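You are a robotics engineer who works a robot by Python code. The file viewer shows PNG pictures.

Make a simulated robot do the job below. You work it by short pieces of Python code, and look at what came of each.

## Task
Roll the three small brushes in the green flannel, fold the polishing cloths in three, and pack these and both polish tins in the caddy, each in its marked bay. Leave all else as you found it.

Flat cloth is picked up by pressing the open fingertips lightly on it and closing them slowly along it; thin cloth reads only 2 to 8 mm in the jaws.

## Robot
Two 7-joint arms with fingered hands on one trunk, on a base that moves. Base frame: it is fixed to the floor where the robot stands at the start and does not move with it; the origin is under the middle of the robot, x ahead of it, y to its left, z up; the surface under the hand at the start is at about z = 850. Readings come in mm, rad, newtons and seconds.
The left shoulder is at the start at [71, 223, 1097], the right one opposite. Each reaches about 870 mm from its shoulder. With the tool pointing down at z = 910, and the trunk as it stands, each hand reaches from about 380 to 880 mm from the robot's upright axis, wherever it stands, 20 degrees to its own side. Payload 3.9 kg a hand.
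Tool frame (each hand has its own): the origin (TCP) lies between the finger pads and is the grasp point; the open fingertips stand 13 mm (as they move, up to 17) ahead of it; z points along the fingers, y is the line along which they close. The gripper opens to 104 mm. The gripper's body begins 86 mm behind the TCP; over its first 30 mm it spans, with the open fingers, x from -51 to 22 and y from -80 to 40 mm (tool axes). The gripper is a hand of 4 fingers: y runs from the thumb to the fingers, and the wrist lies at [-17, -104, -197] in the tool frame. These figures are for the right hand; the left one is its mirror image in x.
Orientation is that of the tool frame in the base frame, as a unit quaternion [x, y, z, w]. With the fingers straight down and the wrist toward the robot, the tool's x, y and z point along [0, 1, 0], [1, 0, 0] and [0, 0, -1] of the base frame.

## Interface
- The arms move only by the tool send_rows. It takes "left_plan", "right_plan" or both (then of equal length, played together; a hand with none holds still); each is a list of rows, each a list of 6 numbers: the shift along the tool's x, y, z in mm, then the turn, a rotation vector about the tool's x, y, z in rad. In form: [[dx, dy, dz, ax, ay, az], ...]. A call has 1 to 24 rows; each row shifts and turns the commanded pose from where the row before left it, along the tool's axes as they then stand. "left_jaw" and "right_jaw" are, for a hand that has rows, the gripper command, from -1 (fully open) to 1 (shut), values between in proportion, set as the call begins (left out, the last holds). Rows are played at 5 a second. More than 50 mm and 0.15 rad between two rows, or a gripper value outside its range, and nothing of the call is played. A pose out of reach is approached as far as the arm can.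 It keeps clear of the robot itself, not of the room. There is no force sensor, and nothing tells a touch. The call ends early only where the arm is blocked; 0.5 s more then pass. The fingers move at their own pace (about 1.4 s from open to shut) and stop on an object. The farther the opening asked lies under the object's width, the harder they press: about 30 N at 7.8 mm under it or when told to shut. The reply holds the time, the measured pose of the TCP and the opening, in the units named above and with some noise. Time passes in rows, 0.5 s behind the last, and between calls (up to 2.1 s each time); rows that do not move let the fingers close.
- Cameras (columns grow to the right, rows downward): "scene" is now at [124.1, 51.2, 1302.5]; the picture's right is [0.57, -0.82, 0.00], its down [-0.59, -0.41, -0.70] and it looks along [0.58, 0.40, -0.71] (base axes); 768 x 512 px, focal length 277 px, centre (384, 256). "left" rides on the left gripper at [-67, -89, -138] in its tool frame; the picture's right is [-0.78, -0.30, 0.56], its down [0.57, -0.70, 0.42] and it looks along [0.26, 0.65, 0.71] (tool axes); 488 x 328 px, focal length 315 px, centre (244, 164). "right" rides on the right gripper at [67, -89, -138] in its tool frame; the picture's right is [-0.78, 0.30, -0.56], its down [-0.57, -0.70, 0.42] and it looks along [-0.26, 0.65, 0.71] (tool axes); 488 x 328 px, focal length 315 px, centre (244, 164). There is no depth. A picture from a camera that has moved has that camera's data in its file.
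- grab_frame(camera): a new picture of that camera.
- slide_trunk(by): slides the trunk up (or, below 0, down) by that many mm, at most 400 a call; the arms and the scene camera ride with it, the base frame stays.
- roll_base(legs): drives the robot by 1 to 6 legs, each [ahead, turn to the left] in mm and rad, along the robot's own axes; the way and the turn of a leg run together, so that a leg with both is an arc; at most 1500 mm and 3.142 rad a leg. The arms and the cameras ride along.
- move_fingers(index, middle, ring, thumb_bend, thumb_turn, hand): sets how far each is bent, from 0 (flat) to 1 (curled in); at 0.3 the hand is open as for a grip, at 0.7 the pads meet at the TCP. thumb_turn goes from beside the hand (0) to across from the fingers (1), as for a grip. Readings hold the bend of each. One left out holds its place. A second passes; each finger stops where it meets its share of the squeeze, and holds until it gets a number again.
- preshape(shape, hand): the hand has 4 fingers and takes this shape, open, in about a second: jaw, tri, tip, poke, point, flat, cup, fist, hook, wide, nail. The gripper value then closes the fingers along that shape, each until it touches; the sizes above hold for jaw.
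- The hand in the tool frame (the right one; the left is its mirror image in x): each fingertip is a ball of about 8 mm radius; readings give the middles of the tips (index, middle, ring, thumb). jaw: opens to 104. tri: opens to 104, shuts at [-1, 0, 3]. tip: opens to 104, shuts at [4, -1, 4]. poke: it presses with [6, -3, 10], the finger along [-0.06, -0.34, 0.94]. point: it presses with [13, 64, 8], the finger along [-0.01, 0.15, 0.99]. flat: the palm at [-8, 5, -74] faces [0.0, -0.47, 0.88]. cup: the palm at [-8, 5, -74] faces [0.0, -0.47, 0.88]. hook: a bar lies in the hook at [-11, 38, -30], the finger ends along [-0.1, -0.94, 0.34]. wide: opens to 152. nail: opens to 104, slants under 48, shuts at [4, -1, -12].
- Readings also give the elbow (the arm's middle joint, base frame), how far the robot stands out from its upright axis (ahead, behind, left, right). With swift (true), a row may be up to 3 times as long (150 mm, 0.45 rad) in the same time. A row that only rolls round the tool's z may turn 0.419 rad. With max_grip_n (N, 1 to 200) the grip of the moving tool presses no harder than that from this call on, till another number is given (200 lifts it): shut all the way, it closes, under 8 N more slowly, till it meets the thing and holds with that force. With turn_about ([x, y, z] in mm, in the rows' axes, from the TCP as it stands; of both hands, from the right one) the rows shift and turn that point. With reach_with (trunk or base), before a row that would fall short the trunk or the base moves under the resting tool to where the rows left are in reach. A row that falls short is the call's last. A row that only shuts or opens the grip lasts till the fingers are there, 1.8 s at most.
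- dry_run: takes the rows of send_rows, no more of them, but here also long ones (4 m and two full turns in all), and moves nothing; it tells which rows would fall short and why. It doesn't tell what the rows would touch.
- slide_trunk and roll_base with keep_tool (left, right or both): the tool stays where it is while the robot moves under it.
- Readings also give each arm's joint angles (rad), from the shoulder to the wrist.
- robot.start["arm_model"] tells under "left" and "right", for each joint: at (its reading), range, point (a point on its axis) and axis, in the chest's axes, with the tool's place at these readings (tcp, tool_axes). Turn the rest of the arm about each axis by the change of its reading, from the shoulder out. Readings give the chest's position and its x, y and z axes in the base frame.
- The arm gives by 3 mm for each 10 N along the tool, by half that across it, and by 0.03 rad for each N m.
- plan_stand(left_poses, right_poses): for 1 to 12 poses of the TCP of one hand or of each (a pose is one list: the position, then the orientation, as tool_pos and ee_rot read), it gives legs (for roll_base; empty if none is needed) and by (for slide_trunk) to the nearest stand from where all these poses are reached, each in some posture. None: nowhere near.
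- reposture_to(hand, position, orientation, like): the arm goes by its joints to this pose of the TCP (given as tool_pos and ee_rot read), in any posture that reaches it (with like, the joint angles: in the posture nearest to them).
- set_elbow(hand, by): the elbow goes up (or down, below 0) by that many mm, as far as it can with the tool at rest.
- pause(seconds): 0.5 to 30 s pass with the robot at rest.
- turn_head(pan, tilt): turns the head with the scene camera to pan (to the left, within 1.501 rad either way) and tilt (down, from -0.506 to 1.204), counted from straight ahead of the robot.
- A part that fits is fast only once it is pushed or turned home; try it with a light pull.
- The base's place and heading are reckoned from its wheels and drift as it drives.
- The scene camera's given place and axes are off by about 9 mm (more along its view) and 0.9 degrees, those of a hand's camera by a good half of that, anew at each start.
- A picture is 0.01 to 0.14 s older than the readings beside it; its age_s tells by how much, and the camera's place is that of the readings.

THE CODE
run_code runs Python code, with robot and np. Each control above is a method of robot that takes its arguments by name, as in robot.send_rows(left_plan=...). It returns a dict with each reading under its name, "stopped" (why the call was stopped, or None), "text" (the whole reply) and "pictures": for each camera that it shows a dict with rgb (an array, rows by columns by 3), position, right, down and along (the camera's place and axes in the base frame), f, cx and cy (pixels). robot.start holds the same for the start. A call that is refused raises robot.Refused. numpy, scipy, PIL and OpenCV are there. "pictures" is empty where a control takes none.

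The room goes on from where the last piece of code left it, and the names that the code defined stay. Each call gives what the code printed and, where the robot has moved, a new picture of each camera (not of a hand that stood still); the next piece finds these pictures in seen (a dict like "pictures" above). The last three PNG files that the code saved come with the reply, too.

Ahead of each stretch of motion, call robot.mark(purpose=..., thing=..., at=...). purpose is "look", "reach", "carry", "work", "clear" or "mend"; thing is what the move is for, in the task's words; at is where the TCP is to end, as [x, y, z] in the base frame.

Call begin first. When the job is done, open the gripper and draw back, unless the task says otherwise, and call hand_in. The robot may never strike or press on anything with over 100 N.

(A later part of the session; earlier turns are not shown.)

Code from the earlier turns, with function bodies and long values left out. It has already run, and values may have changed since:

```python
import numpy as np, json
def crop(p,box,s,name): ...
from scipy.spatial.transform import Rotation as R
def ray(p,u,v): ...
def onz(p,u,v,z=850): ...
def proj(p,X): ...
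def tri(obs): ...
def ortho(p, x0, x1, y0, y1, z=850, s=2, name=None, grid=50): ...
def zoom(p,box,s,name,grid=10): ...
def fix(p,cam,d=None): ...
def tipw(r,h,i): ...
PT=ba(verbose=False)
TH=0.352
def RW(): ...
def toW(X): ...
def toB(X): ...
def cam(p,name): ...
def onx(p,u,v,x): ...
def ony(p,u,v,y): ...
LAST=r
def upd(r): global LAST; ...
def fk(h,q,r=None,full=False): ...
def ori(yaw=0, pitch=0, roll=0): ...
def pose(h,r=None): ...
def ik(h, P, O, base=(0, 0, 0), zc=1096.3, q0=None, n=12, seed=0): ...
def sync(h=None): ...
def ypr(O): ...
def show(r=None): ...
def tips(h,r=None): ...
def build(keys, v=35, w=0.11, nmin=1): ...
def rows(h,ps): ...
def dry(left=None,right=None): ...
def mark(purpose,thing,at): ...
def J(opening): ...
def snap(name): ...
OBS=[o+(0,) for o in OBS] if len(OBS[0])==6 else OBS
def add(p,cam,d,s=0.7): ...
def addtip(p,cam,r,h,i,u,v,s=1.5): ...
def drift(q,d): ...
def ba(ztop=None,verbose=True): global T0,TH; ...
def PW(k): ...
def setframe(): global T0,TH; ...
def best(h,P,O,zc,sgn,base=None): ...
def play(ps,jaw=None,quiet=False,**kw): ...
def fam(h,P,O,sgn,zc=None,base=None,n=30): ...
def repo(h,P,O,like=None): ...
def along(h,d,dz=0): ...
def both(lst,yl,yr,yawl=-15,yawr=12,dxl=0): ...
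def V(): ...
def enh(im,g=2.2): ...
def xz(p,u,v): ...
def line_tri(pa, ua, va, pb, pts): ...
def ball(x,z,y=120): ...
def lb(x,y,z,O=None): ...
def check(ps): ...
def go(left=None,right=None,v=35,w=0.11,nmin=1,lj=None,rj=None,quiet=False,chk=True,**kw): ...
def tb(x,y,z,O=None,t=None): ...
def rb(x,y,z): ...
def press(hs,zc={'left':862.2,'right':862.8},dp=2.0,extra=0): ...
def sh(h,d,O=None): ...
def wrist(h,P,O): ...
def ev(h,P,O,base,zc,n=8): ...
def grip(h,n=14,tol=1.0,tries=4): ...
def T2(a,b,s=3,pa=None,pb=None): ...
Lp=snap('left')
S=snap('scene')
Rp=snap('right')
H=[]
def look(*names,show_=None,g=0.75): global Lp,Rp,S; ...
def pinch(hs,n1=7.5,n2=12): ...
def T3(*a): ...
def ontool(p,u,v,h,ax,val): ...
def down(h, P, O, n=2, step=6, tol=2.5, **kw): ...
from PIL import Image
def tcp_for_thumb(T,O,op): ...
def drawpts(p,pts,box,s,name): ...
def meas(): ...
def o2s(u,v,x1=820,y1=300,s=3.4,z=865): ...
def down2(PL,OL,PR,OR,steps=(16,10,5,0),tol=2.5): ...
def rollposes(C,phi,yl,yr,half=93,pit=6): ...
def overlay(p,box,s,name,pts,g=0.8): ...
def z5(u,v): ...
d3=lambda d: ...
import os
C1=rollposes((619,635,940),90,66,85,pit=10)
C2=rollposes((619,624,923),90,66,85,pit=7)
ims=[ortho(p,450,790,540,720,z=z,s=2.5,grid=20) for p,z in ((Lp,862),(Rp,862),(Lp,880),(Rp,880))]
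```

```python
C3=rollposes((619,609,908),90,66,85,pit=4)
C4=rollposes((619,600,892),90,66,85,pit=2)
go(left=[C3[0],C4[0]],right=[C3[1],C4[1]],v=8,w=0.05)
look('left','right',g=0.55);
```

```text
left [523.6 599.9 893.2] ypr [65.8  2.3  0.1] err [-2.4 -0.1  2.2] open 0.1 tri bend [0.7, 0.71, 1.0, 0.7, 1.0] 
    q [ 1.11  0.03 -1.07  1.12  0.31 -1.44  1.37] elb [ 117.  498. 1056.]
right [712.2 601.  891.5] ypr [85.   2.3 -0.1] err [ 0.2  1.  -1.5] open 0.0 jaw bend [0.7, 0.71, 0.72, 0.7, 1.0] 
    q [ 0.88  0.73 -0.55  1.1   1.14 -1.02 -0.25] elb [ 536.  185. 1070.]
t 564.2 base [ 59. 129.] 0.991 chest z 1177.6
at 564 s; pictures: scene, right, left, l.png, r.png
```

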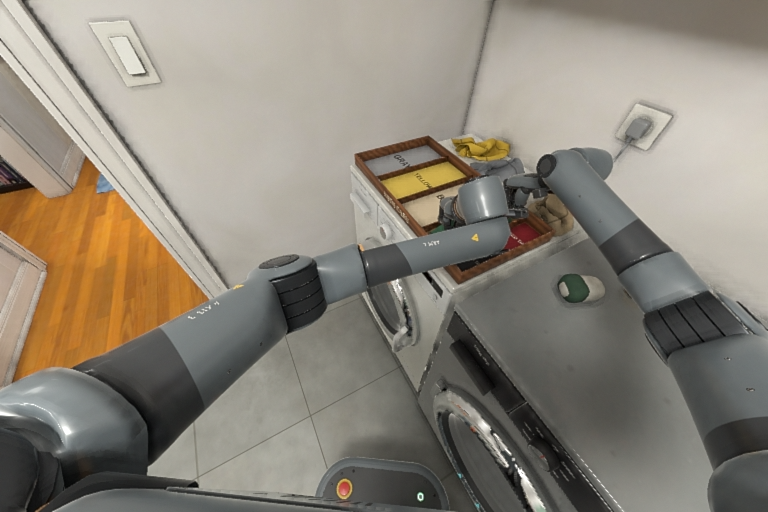

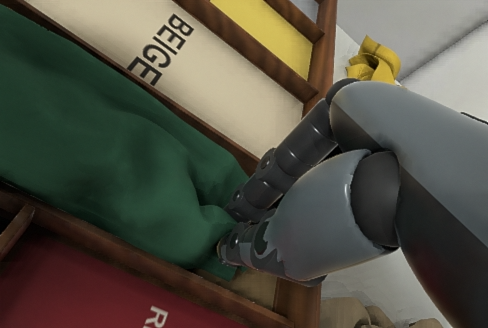

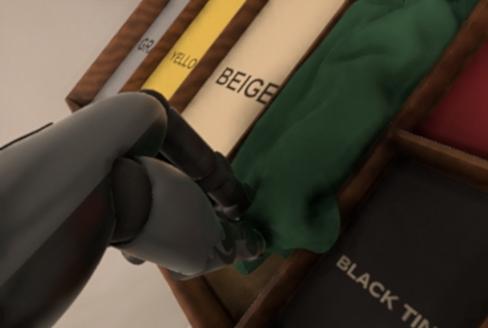

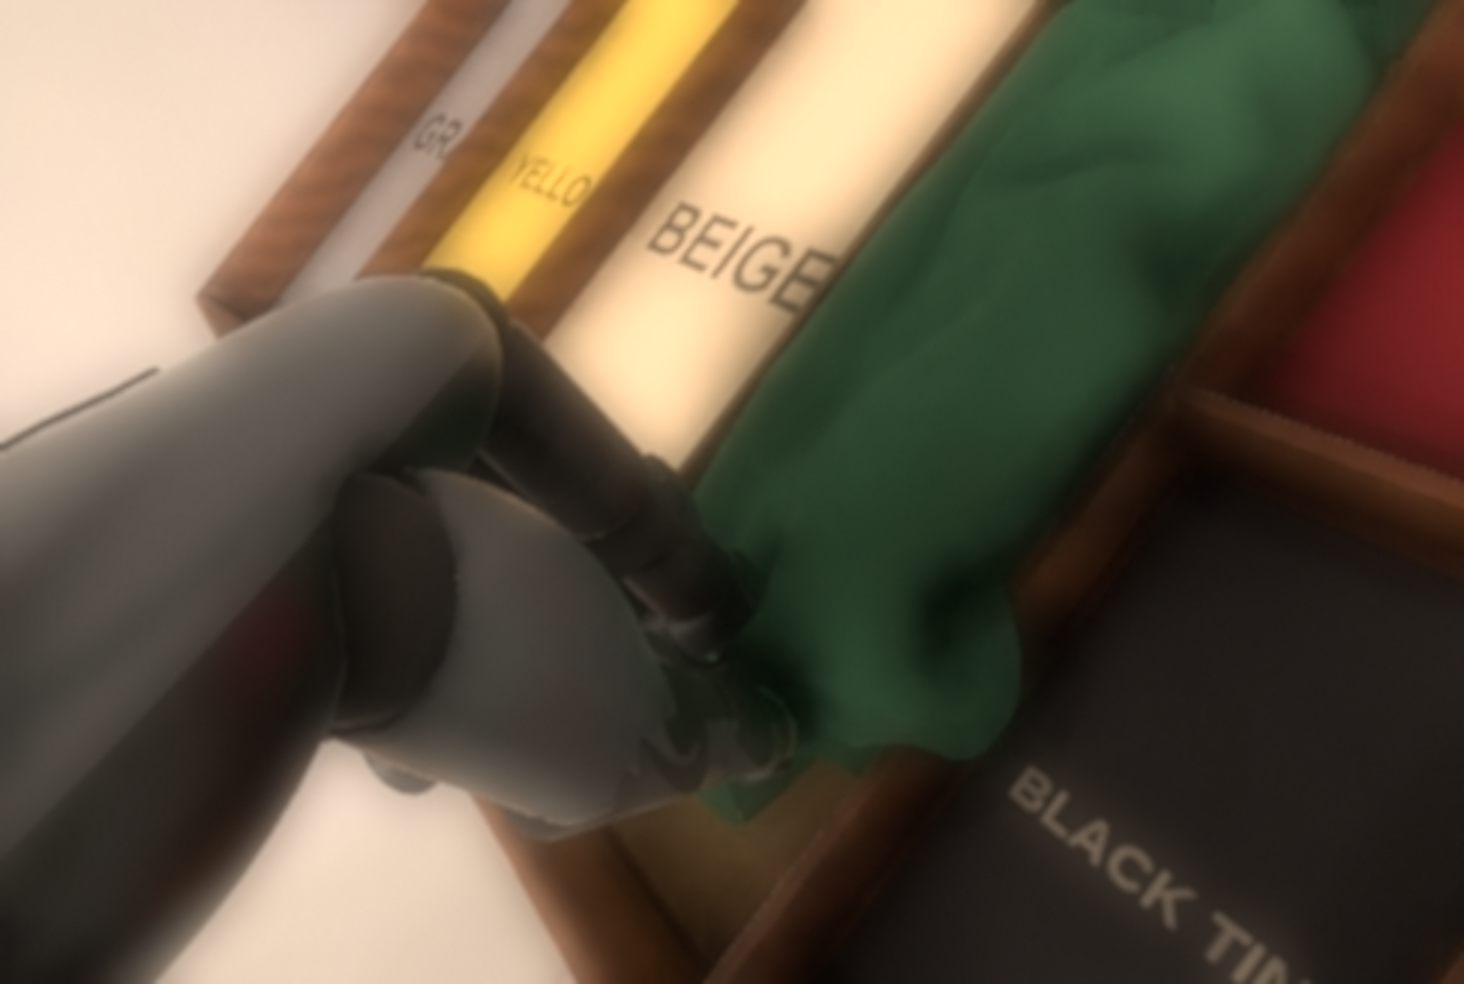

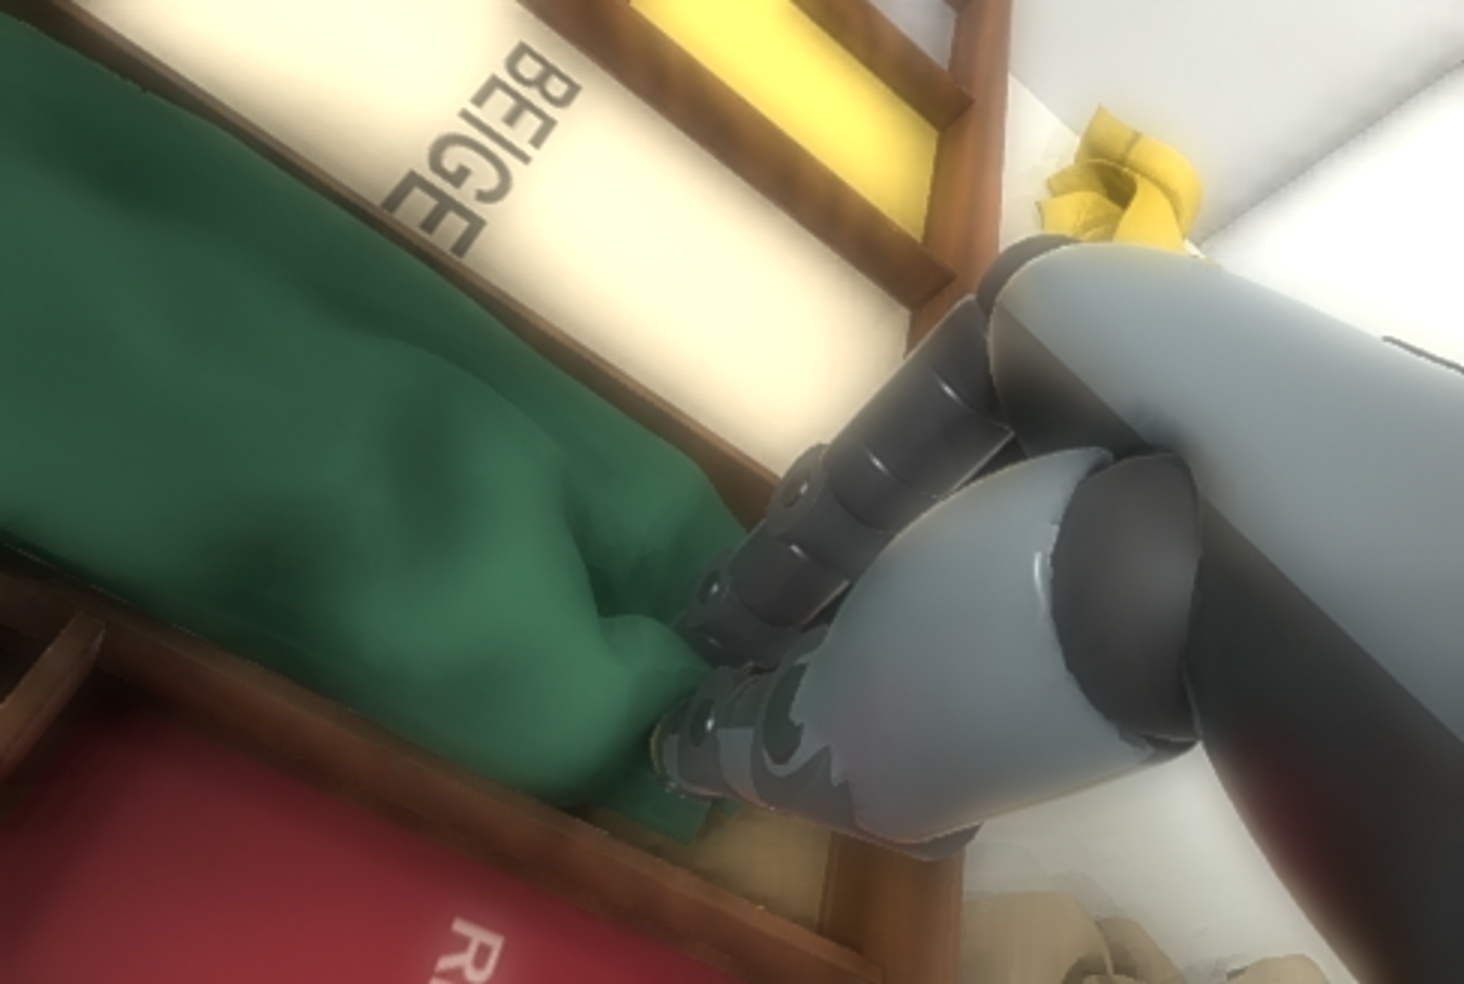

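```python
go(left=[(np.array([523,612,895]),ori(70,2)),(np.array([522,622,893]),ori(72,2))],v=7,w=0.05)
look('left',g=0.5);
```

```text
left [520.4 621.1 895.6] ypr [71.9  2.   0.2] err [-1.6 -0.9  2.6] open 0.1 tri bend [0.7, 0.71, 1.0, 0.7, 1.0] 
    q [ 1.13  0.01 -1.04  1.04  0.31 -1.47  1.42] elb [ 121.  492. 1063.]
right [712.2 601.1 891.9] ypr [85.   2.3 -0.1] err [ 0.2  1.1 -1.1] open 0.0 jaw bend [0.7, 0.71, 0.72, 0.7, 1.0] 
    q [ 0.88  0.73 -0.55  1.1   1.14 -1.02 -0.25] elb [ 536.  185. 1070.]
t 565.5 base [ 59. 129.] 0.991 chest z 1177.6
at 566 s; pictures: scene, left, l.png
```

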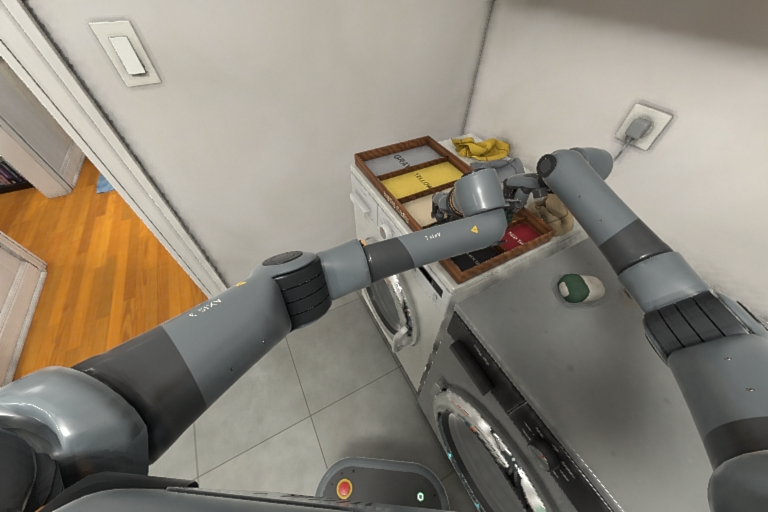

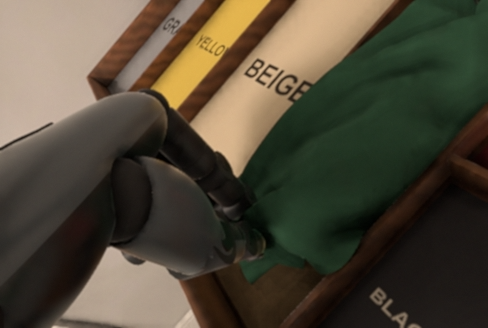

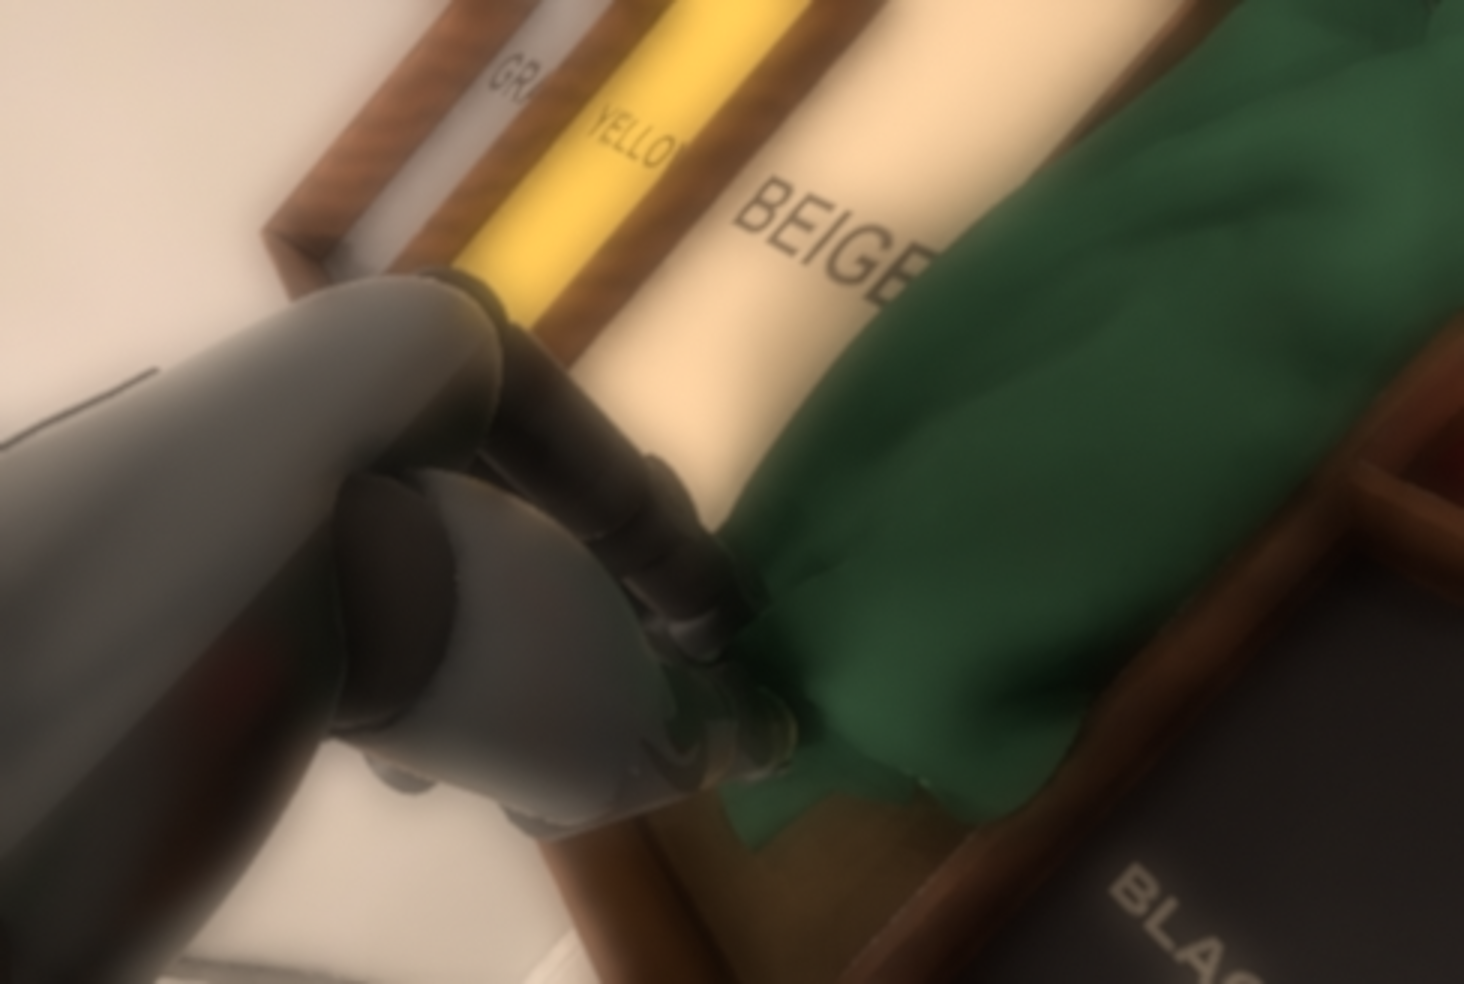

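```python
go(left=[(np.array([522,618,885]),ori(72,2)),(np.array([521,607,881]),ori(72,2))],right=[(np.array([712,600,889]),ori(85,2)),(np.array([713,599,887]),ori(85,2))],v=6,w=0.05)
look('left','right',g=0.5);
```

```text
left [520.4 607.3 882.4] ypr [71.9  2.2  0.2] err [-0.6  0.3  1.4] open 0.1 tri bend [0.7, 0.71, 1.0, 0.7, 1.0] 
    q [ 1.1   0.   -1.06  1.06  0.29 -1.48  1.45] elb [ 121.  487. 1050.]
right [712.2 599.5 885. ] ypr [85.   2.3 -0.1] err [-0.8  0.5 -2. ] open 0.0 jaw bend [0.7, 0.71, 0.72, 0.7, 1.0] 
    q [ 0.88  0.72 -0.55  1.08  1.14 -1.01 -0.26] elb [ 535.  188. 1067.]
t 567.1 base [ 59. 129.] 0.991 chest z 1177.6
at 567 s; pictures: scene, right, left, l.png, r.png
```

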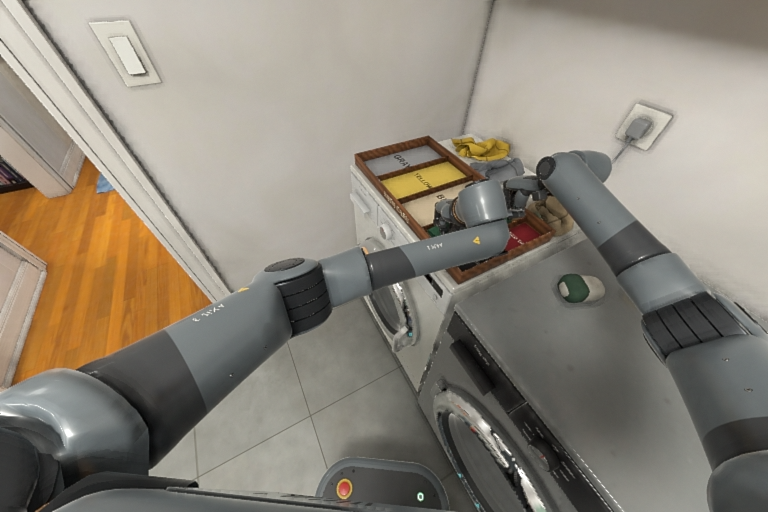

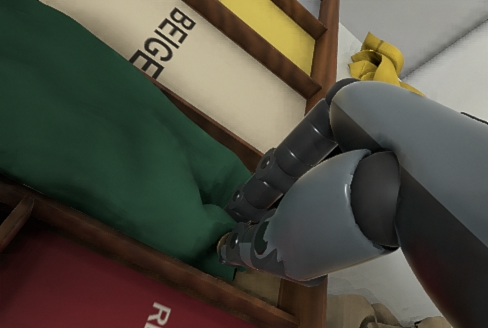

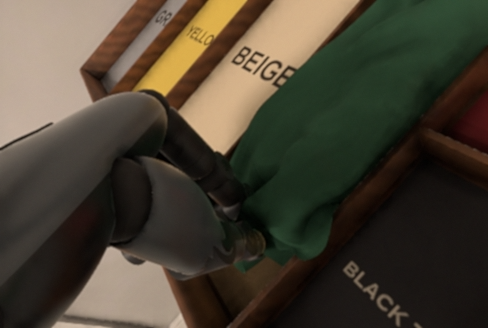

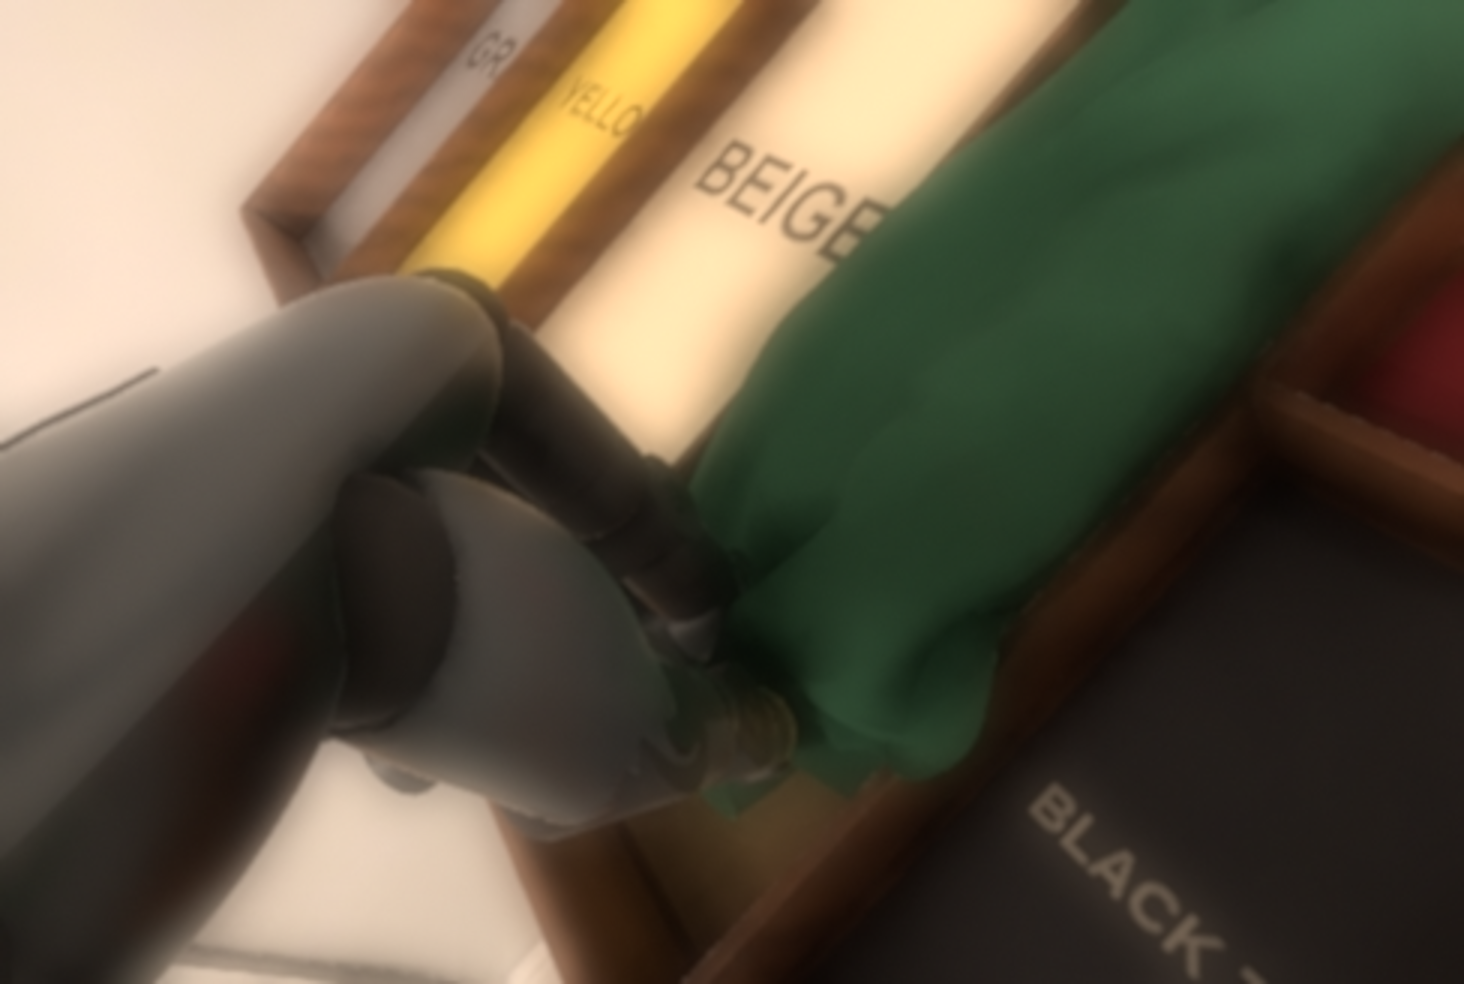

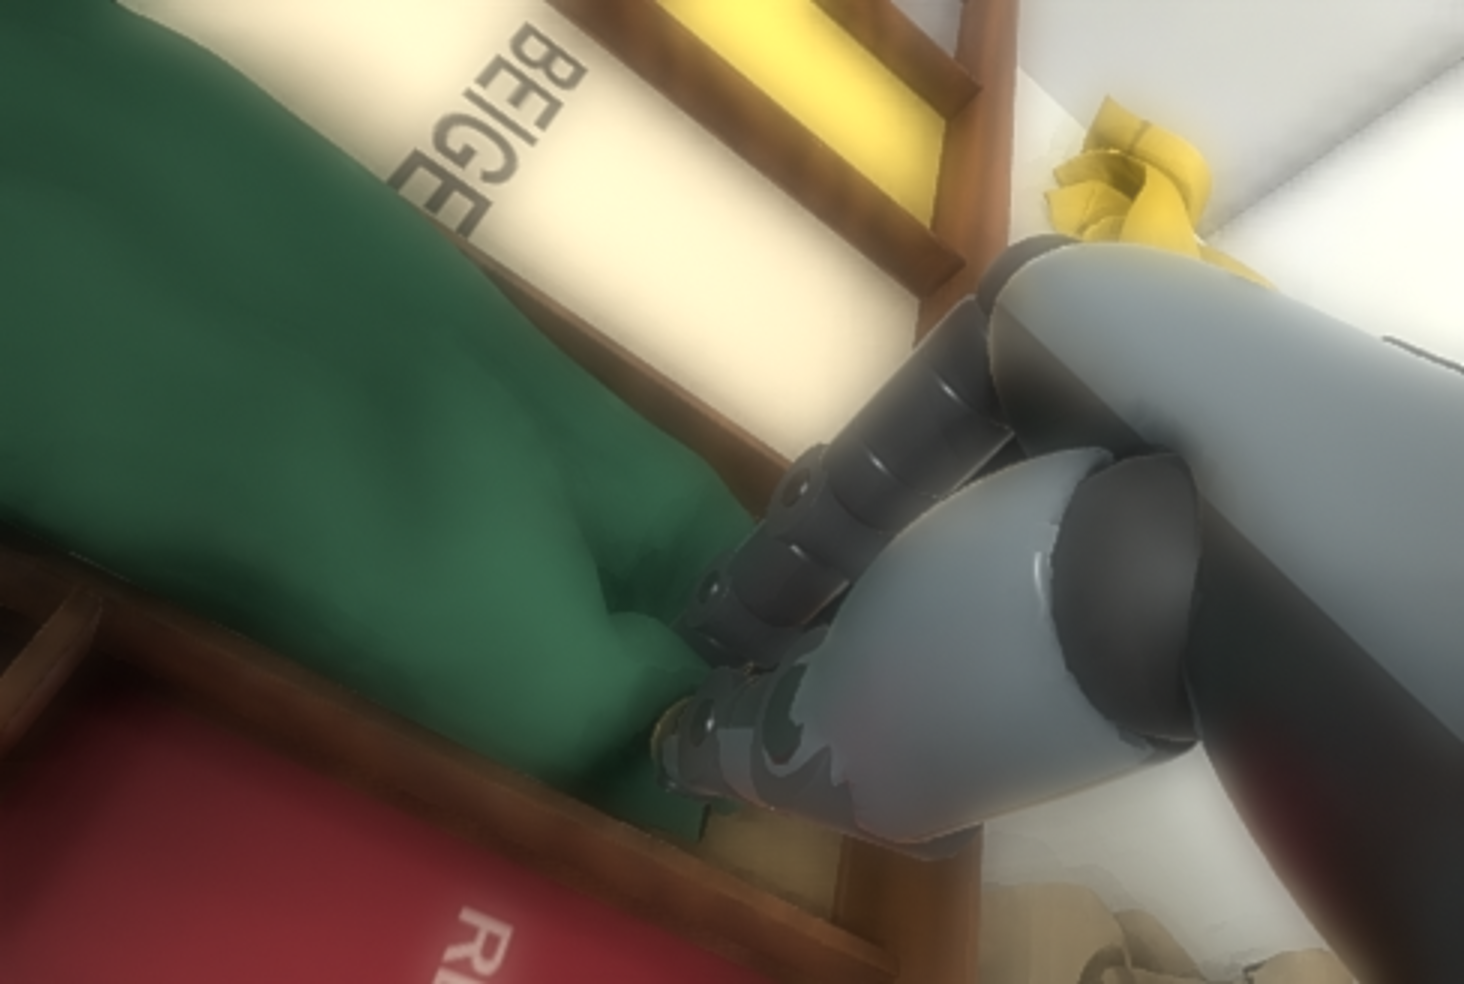

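```python
mark('clear','roll of brushes',(619,600,990))
go(left=[(np.array([521,609,884]),ori(72,2))],right=[(np.array([713,604,890]),ori(85,2))],nmin=4,lj=J(20),rj=J(20),quiet=True)
go(left=[(np.array([519,608,905]),ori(70,2)),(np.array([505,605,960]),ori(56,2))],right=[(np.array([715,603,910]),ori(85,2)),(np.array([728,600,965]),ori(80,2))],v=[8,20])
look('scene','left','right',g=0.6);
```

```text
left [504.6 604.4 961.2] ypr [56.2  2.3  0.1] err [-0.4 -0.6  1.2] open 22.3 tri bend [0.62, 0.63, 0.95, 0.61, 1.0] 
    q [ 1.12  0.18 -0.98  1.39  0.4  -1.51  1.18] elb [  86.  532. 1065.]
right [726.2 600.5 965.4] ypr [80.2  2.   0. ] err [-1.8  0.5  0.4] open 21.0 jaw bend [0.62, 0.62, 0.62, 0.62, 1.0] 
    q [ 0.97  0.79 -0.55  1.12  1.14 -1.12 -0.12] elb [ 550.  187. 1102.]
t 571.1 base [ 59. 129.] 0.991 chest z 1177.4
at 571 s; pictures: scene, right, left, l.png, r.png
```

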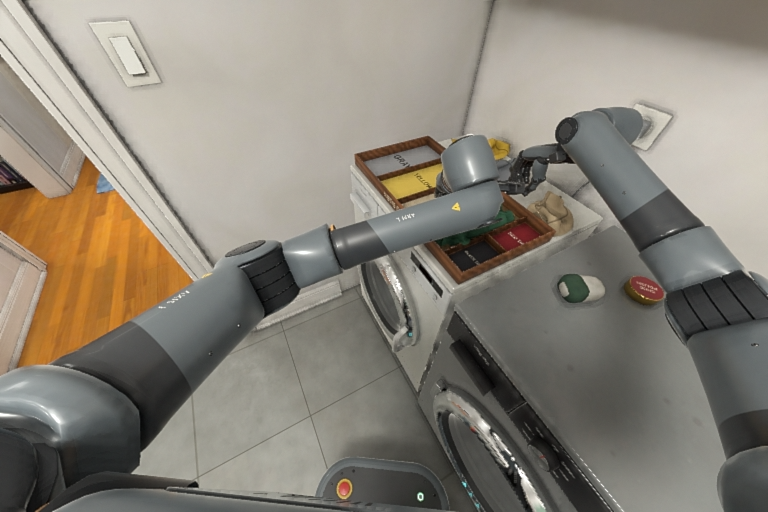

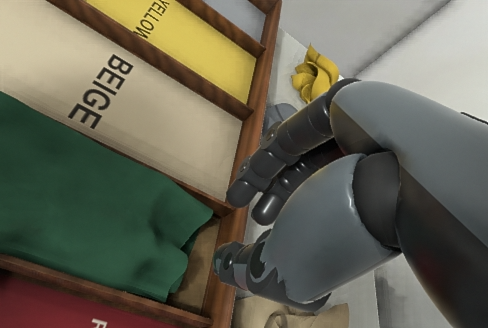

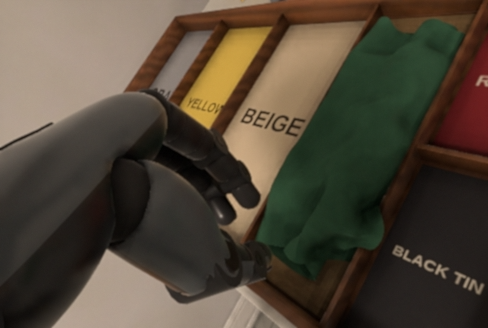

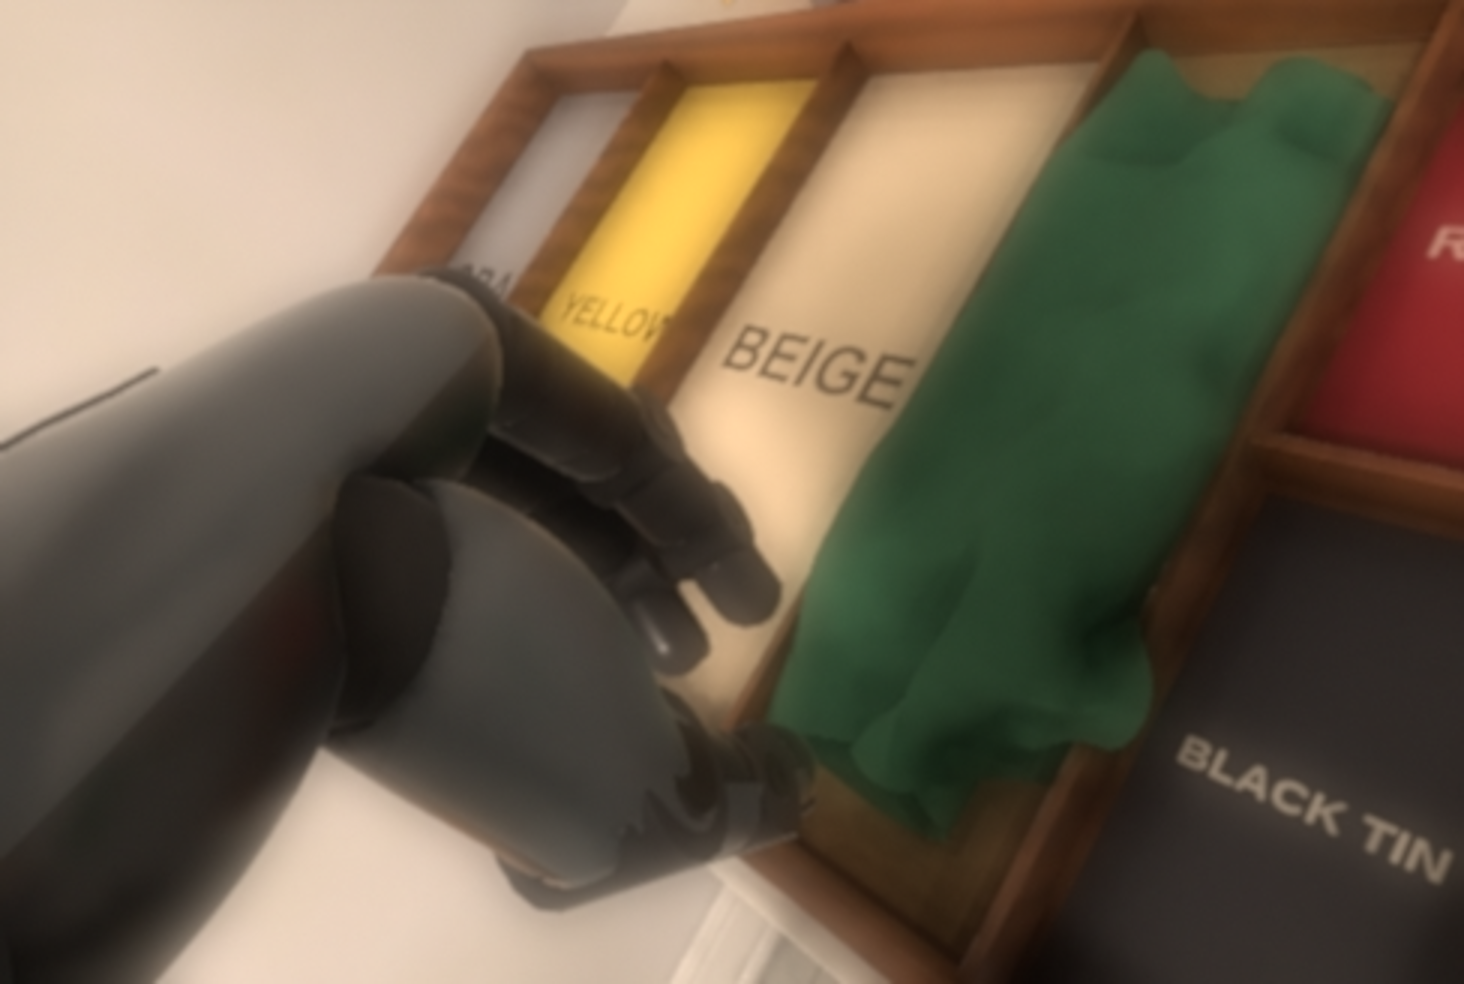

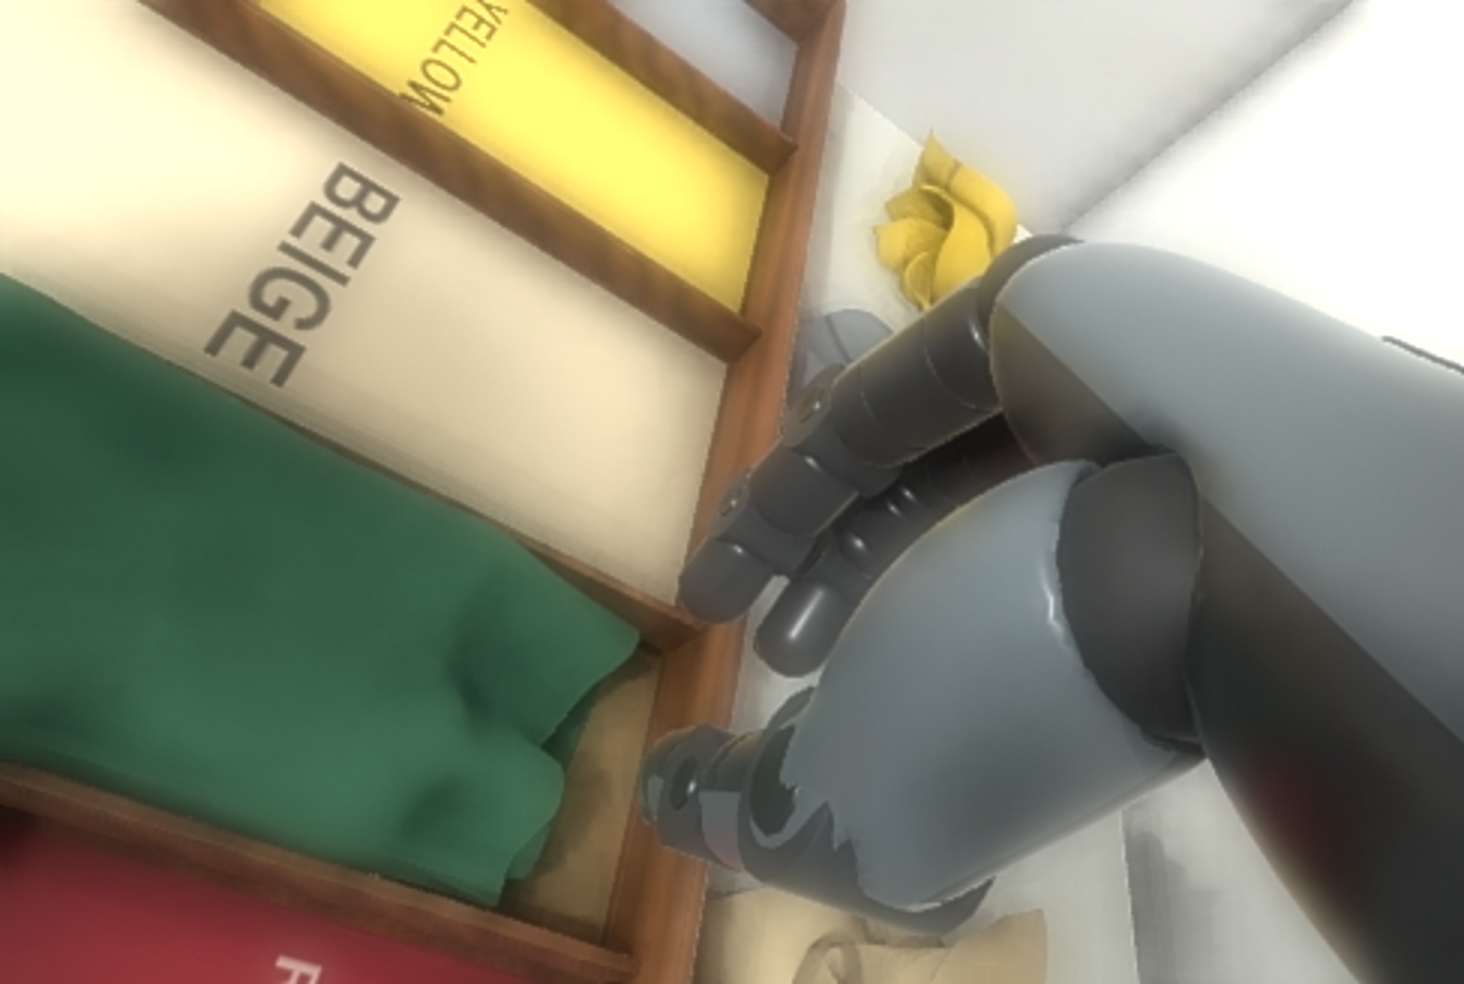

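```python
ims=[ortho(p,450,790,530,700,z=880,s=2.5,grid=20) for p in (Lp,Rp)]
Image.fromarray(enh(np.hstack(ims),0.6)).save('o.png')
for i,p in enumerate(H[-24:]): print(i-24,p['cam'],p['position'].round())
a=zoom(S,(515,175,590,250),12,None,grid=5)
Image.fromarray(enh(a,0.9)).save('z.png')
```

```text
-24 scene [ 183.   21. 1380.]
-23 left [ 548.  126. 1153.]
-22 right [ 614.   66. 1147.]
-21 scene [ 118.  245. 1380.]
-20 left [ 488.  541. 1155.]
-19 right [ 576.  528. 1147.]
-18 scene [ 125.  248. 1379.]
-17 left [ 499.  537. 1153.]
-16 right [ 585.  519. 1147.]
-15 scene [ 125.  248. 1379.]
-14 left [ 542.  501. 1088.]
-13 right [ 633.  536. 1082.]
-12 left [ 541.  499. 1087.]
-11 right [ 633.  535. 1082.]
-10 left [ 543.  494. 1056.]
-9 right [ 634.  529. 1048.]
-8 left [ 546.  480. 1034.]
-7 right [ 635.  516. 1025.]
-6 left [ 556.  506. 1036.]
-5 left [ 556.  492. 1025.]
-4 right [ 637.  515. 1020.]
-3 scene [ 125.  247. 1380.]
-2 left [ 505.  484. 1102.]
-1 right [ 645.  523. 1098.]
at 571 s; pictures: o.png, z.png
```

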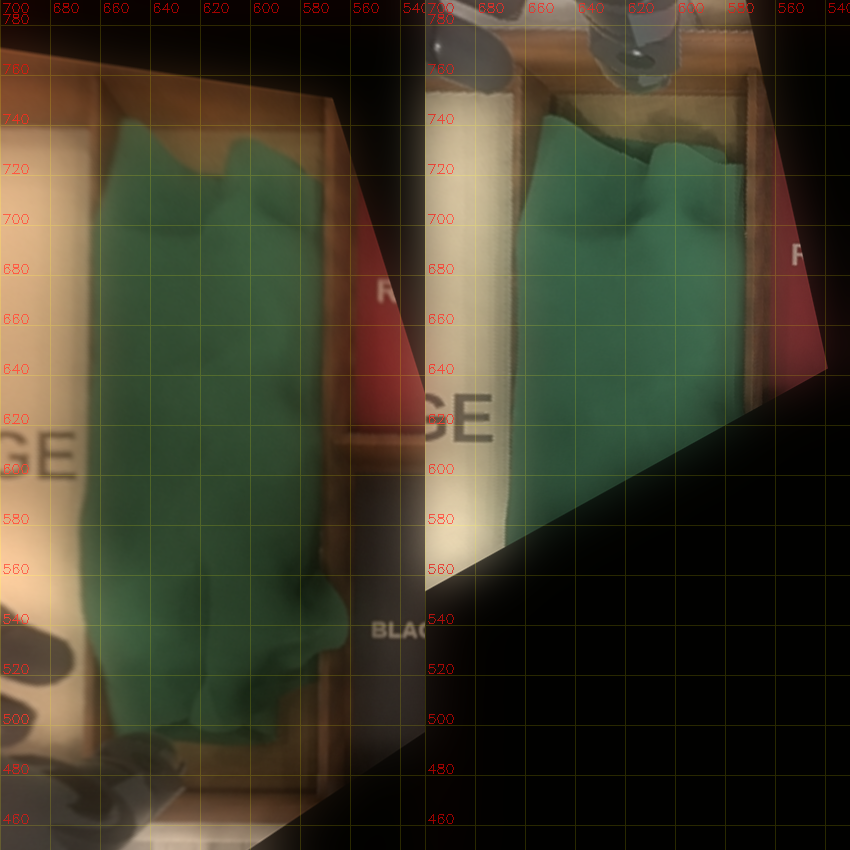

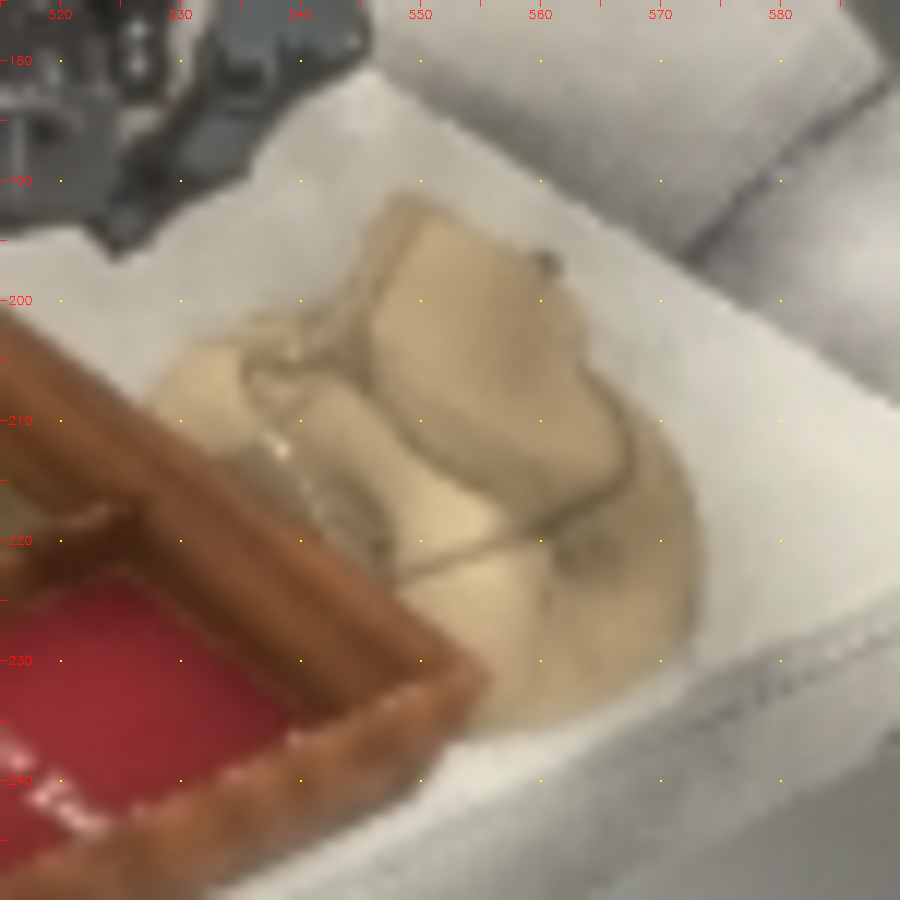

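```python
import time
def marg(h,P,O,base,zc=1177):
    best=None
    for q0 in ([1.1,0.2,-0.9,1.3,0.4,-1.4,1.1],[0.9,0.75,-0.5,1.2,1.0,-1.05,0.0]):
        for q,e,m in ik(h,P,O,base=base,zc=zc,n=1,q0=q0):
            if q[5]<0.2 and (best is None or m>best[0]): best=(m,q,e)
    return best
BAY={'beige':(665,793),'yellow':(799,928),'gray':(934,1064)}
def layposes(a,b,yl=66,yr=80,L=330,hw=120):
    out=[]
    for y,z,p in ((b-10,860+L,40),(a+10,860+2*L/3,30),(b-5,860+L/3,25),(a+18,892,25)):
        out.append(((np.array([619-hw,y,z]),ori(yl,p)),(np.array([619+hw,y,z]),ori(yr,p))))
    return out
t=time.time()
for name in BAY:
    a,b=BAY[name]
    for hd in (0.85,1.0):
        for by in (200,260,320,380,440,500,560):
            res=[]
            for Lq,Rq in layposes(a,b):
                ml=marg('left',*Lq,(50,by,hd)); mr=marg('right',*Rq,(50,by,hd))
                res.append('%s/%s'%('--' if ml is None else '%2d'%(ml[0]*100),'--' if mr is None else '%2d'%(mr[0]*100)))
            if 330<a-by+65<620: print(name,hd,by,res)
print(time.time()-t)
```

```text
beige 0.85 200 ['48/52', '27/122', '65/--', '52/93']
beige 0.85 260 ['33/105', '14/104', '52/77', '46/121']
beige 0.85 320 ['19/116', ' 3/87', '39/115', '36/107']
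beige 0.85 380 [' 7/97', ' 3/75', '28/110', '26/92']
beige 1.0 200 ['57/95', '36/109', '60/56', '50/117']
beige 1.0 260 ['42/122', '23/90', '57/107', '44/110']
beige 1.0 320 ['29/101', '12/76', '44/115', '36/94']
beige 1.0 380 ['16/85', ' 3/67', '34/96', '26/82']
yellow 0.85 260 ['67/--', '43/78', '82/--', '68/--']
yellow 0.85 320 ['52/--', '30/116', '68/--', '54/83']
yellow 0.85 380 ['37/97', '17/109', '55/59', '48/117']
yellow 0.85 440 ['23/120', ' 5/91', '42/108', '38/111']
yellow 0.85 500 ['10/101', '--/77', '31/114', '29/95']
yellow 1.0 260 ['72/--', '52/108', '59/--', '54/67']
yellow 1.0 320 ['61/84', '39/114', '60/--', '51/111']
yellow 1.0 380 ['46/120', '26/94', '58/98', '46/115']
yellow 1.0 440 ['32/106', '15/79', '48/121', '38/97']
yellow 1.0 500 ['19/88', ' 5/69', '36/100', '28/84']
gray 0.85 380 ['72/--', '47/61', '82/--', '71/--']
gray 0.85 440 ['56/--', '33/108', '71/--', '57/69']
gray 0.85 500 ['41/85', '20/114', '59/--', '49/110']
gray 0.85 560 ['26/120', ' 8/95', '46/99', '41/115']
gray 1.0 380 ['71/--', '55/99', '58/--', '55/39']
gray 1.0 440 ['64/69', '42/118', '61/--', '52/103']
gray 1.0 500 ['50/112', '29/99', '59/87', '47/120']
gray 1.0 560 ['36/111', '17/83', '51/121', '40/101']
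14.409770488739014
at 571 s; pictures: none, as the robot has not moved
```

```python
def emu(keysL,keysR,base):
    # dry-run poses as if the robot stood at base
    b=LAST['robot x, y, heading']; p0=toW([b[0],b[1],0]); h0=b[2]-TH
    Rr=R.from_rotvec([0,0,h0-base[2]])
    f=lambda ks:None if ks is None else [(Rr.apply(np.array(P,float)-[base[0],base[1],0])+p0,Rr*O) for P,O in ks]
    dry(f(keysL),f(keysR))
for name,base in (('gray',(42,505,1.0)),('yellow',(42,505,1.0)),('yellow',(42,470,1.0)),('beige',(42,250,1.0))):
    lp=layposes(*BAY[name],yl=62)
    print(name,base); emu([k[0] for k in lp],[k[1] for k in lp],base)
```

```text
gray (42, 505, 1.0)
every row is in reach
yellow (42, 505, 1.0)
every row is in reach
yellow (42, 470, 1.0)
every row is in reach
beige (42, 250, 1.0)
every row is in reach
at 571 s; pictures: scene
```

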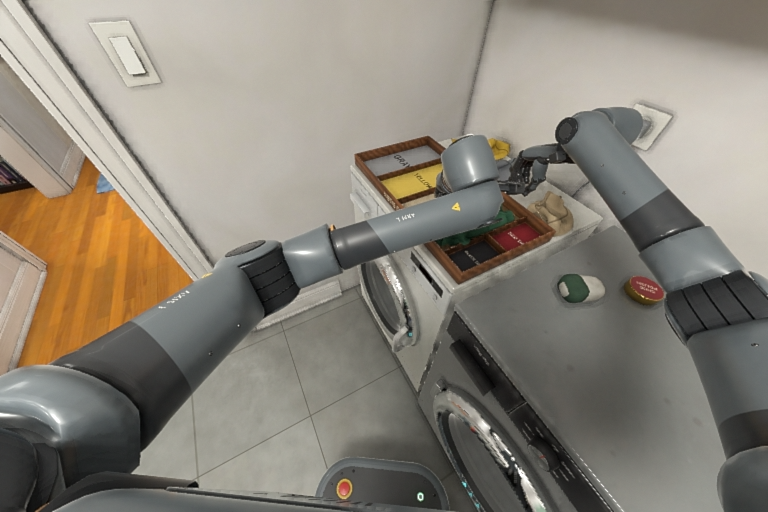

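```python
mark('reach','gray polishing cloth',(850,790,900))
go(left=[(np.array([420,590,1020]),ori(48,12)),(np.array([215,555,1070]),ori(40,25))],right=[(np.array([715,540,1010]),ori(68,8)),(np.array([660,350,1045]),ori(45,12))],v=40,lj=J(45),rj=J(45))
print([l for l in LAST['text'].split('\n') if 'stands' in l])
look('scene','right',g=0.9);
```

```text
Traceback (most recent call last):
  File "code238", line 2, in <module>
    go(left=[(np.array([420,590,1020]),ori(48,12)),(np.array([215,555,1070]),ori(40,25))],right=[(np.array([715,540,1010]),ori(68,8)),(np.array([660,350,1045]),ori(45,12))],v=40,lj=J(45),rj=J(45))
    ~~^^^^^^^^^^^^^^^^^^^^^^^^^^^^^^^^^^^^^^^^^^^^^^^^^^^^^^^^^^^^^^^^^^^^^^^^^^^^^^^^^^^^^^^^^^^^^^^^^^^^^^^^^^^^^^^^^^^^^^^^^^^^^^^^^^^^^^^^^^^^^^^^^^^^^^^^^^^^^^^^^^^^^^^^^^^^^^^^^^^^^^^^^^^^^^
  File "code43", line 10, in go
    if chk and len(ps[list(ps)[0]])>1: check(ps)
                                       ~~~~~^^^^
  File "code43", line 6, in check
    raise RuntimeError('DRY: '+'\n'.join(l for l in d['text'].split('\n') if 'fingertips at' not in l))
RuntimeError: DRY: left hand would fall short: row 8, 9 (row 8: the arm would meet the robot's body; short by 20.0 mm and 0.017 rad; another posture of the arm reaches the last pose; with reach_with the robot looks for a place from which the rows are in reach)
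at 571 s; pictures: scene
```

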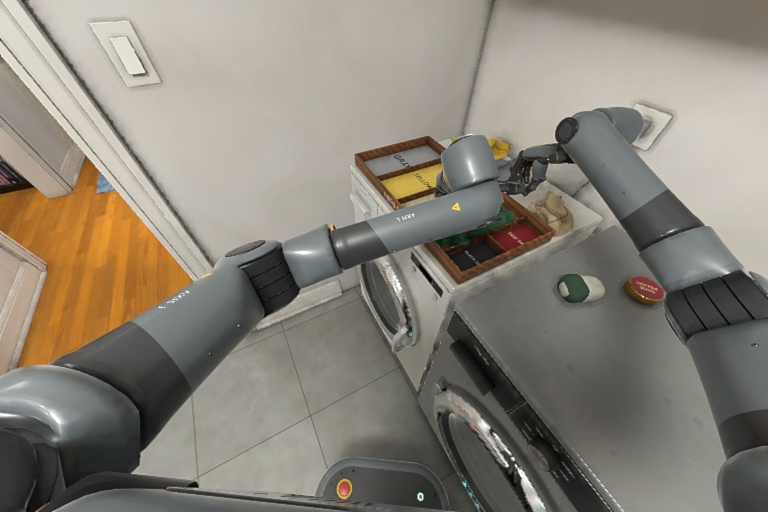

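```python
go(left=[(np.array([440,595,1010]),ori(40,10)),(np.array([300,570,1060]),ori(8,22))],right=[(np.array([715,540,1010]),ori(68,8)),(np.array([660,350,1045]),ori(45,12))],v=40,lj=J(45),rj=J(45))
print([l for l in LAST['text'].split('\n') if 'stands' in l])
look('scene','right',g=0.9);
```

```text
left [ 298.8  567.4 1060.6] ypr [ 8.  22.2  0.3] err [-1.2 -2.6  0.6] open 45.4 tri bend [0.53, 0.53, 0.95, 0.52, 1.0] 
    q [ 0.51  0.96 -0.46  2.44  0.92 -1.04  0.41] elb [-189.  552. 1043.]
right [ 658.1  351.1 1044.6] ypr [45.  12.1 -0.1] err [-1.9  1.1 -0.4] open 43.9 jaw bend [0.53, 0.53, 0.53, 0.55, 1.0] 
    q [-0.11  1.18  0.22  2.37  0.73 -1.33  0.83] elb [ 514.  -78. 1072.]
t 573.6 base [ 59. 129.] 0.991 chest z 1177.5
['stands out: [572.0, 243.0, 515.0, 573.0]']
at 574 s; pictures: scene, right, left, r.png
```

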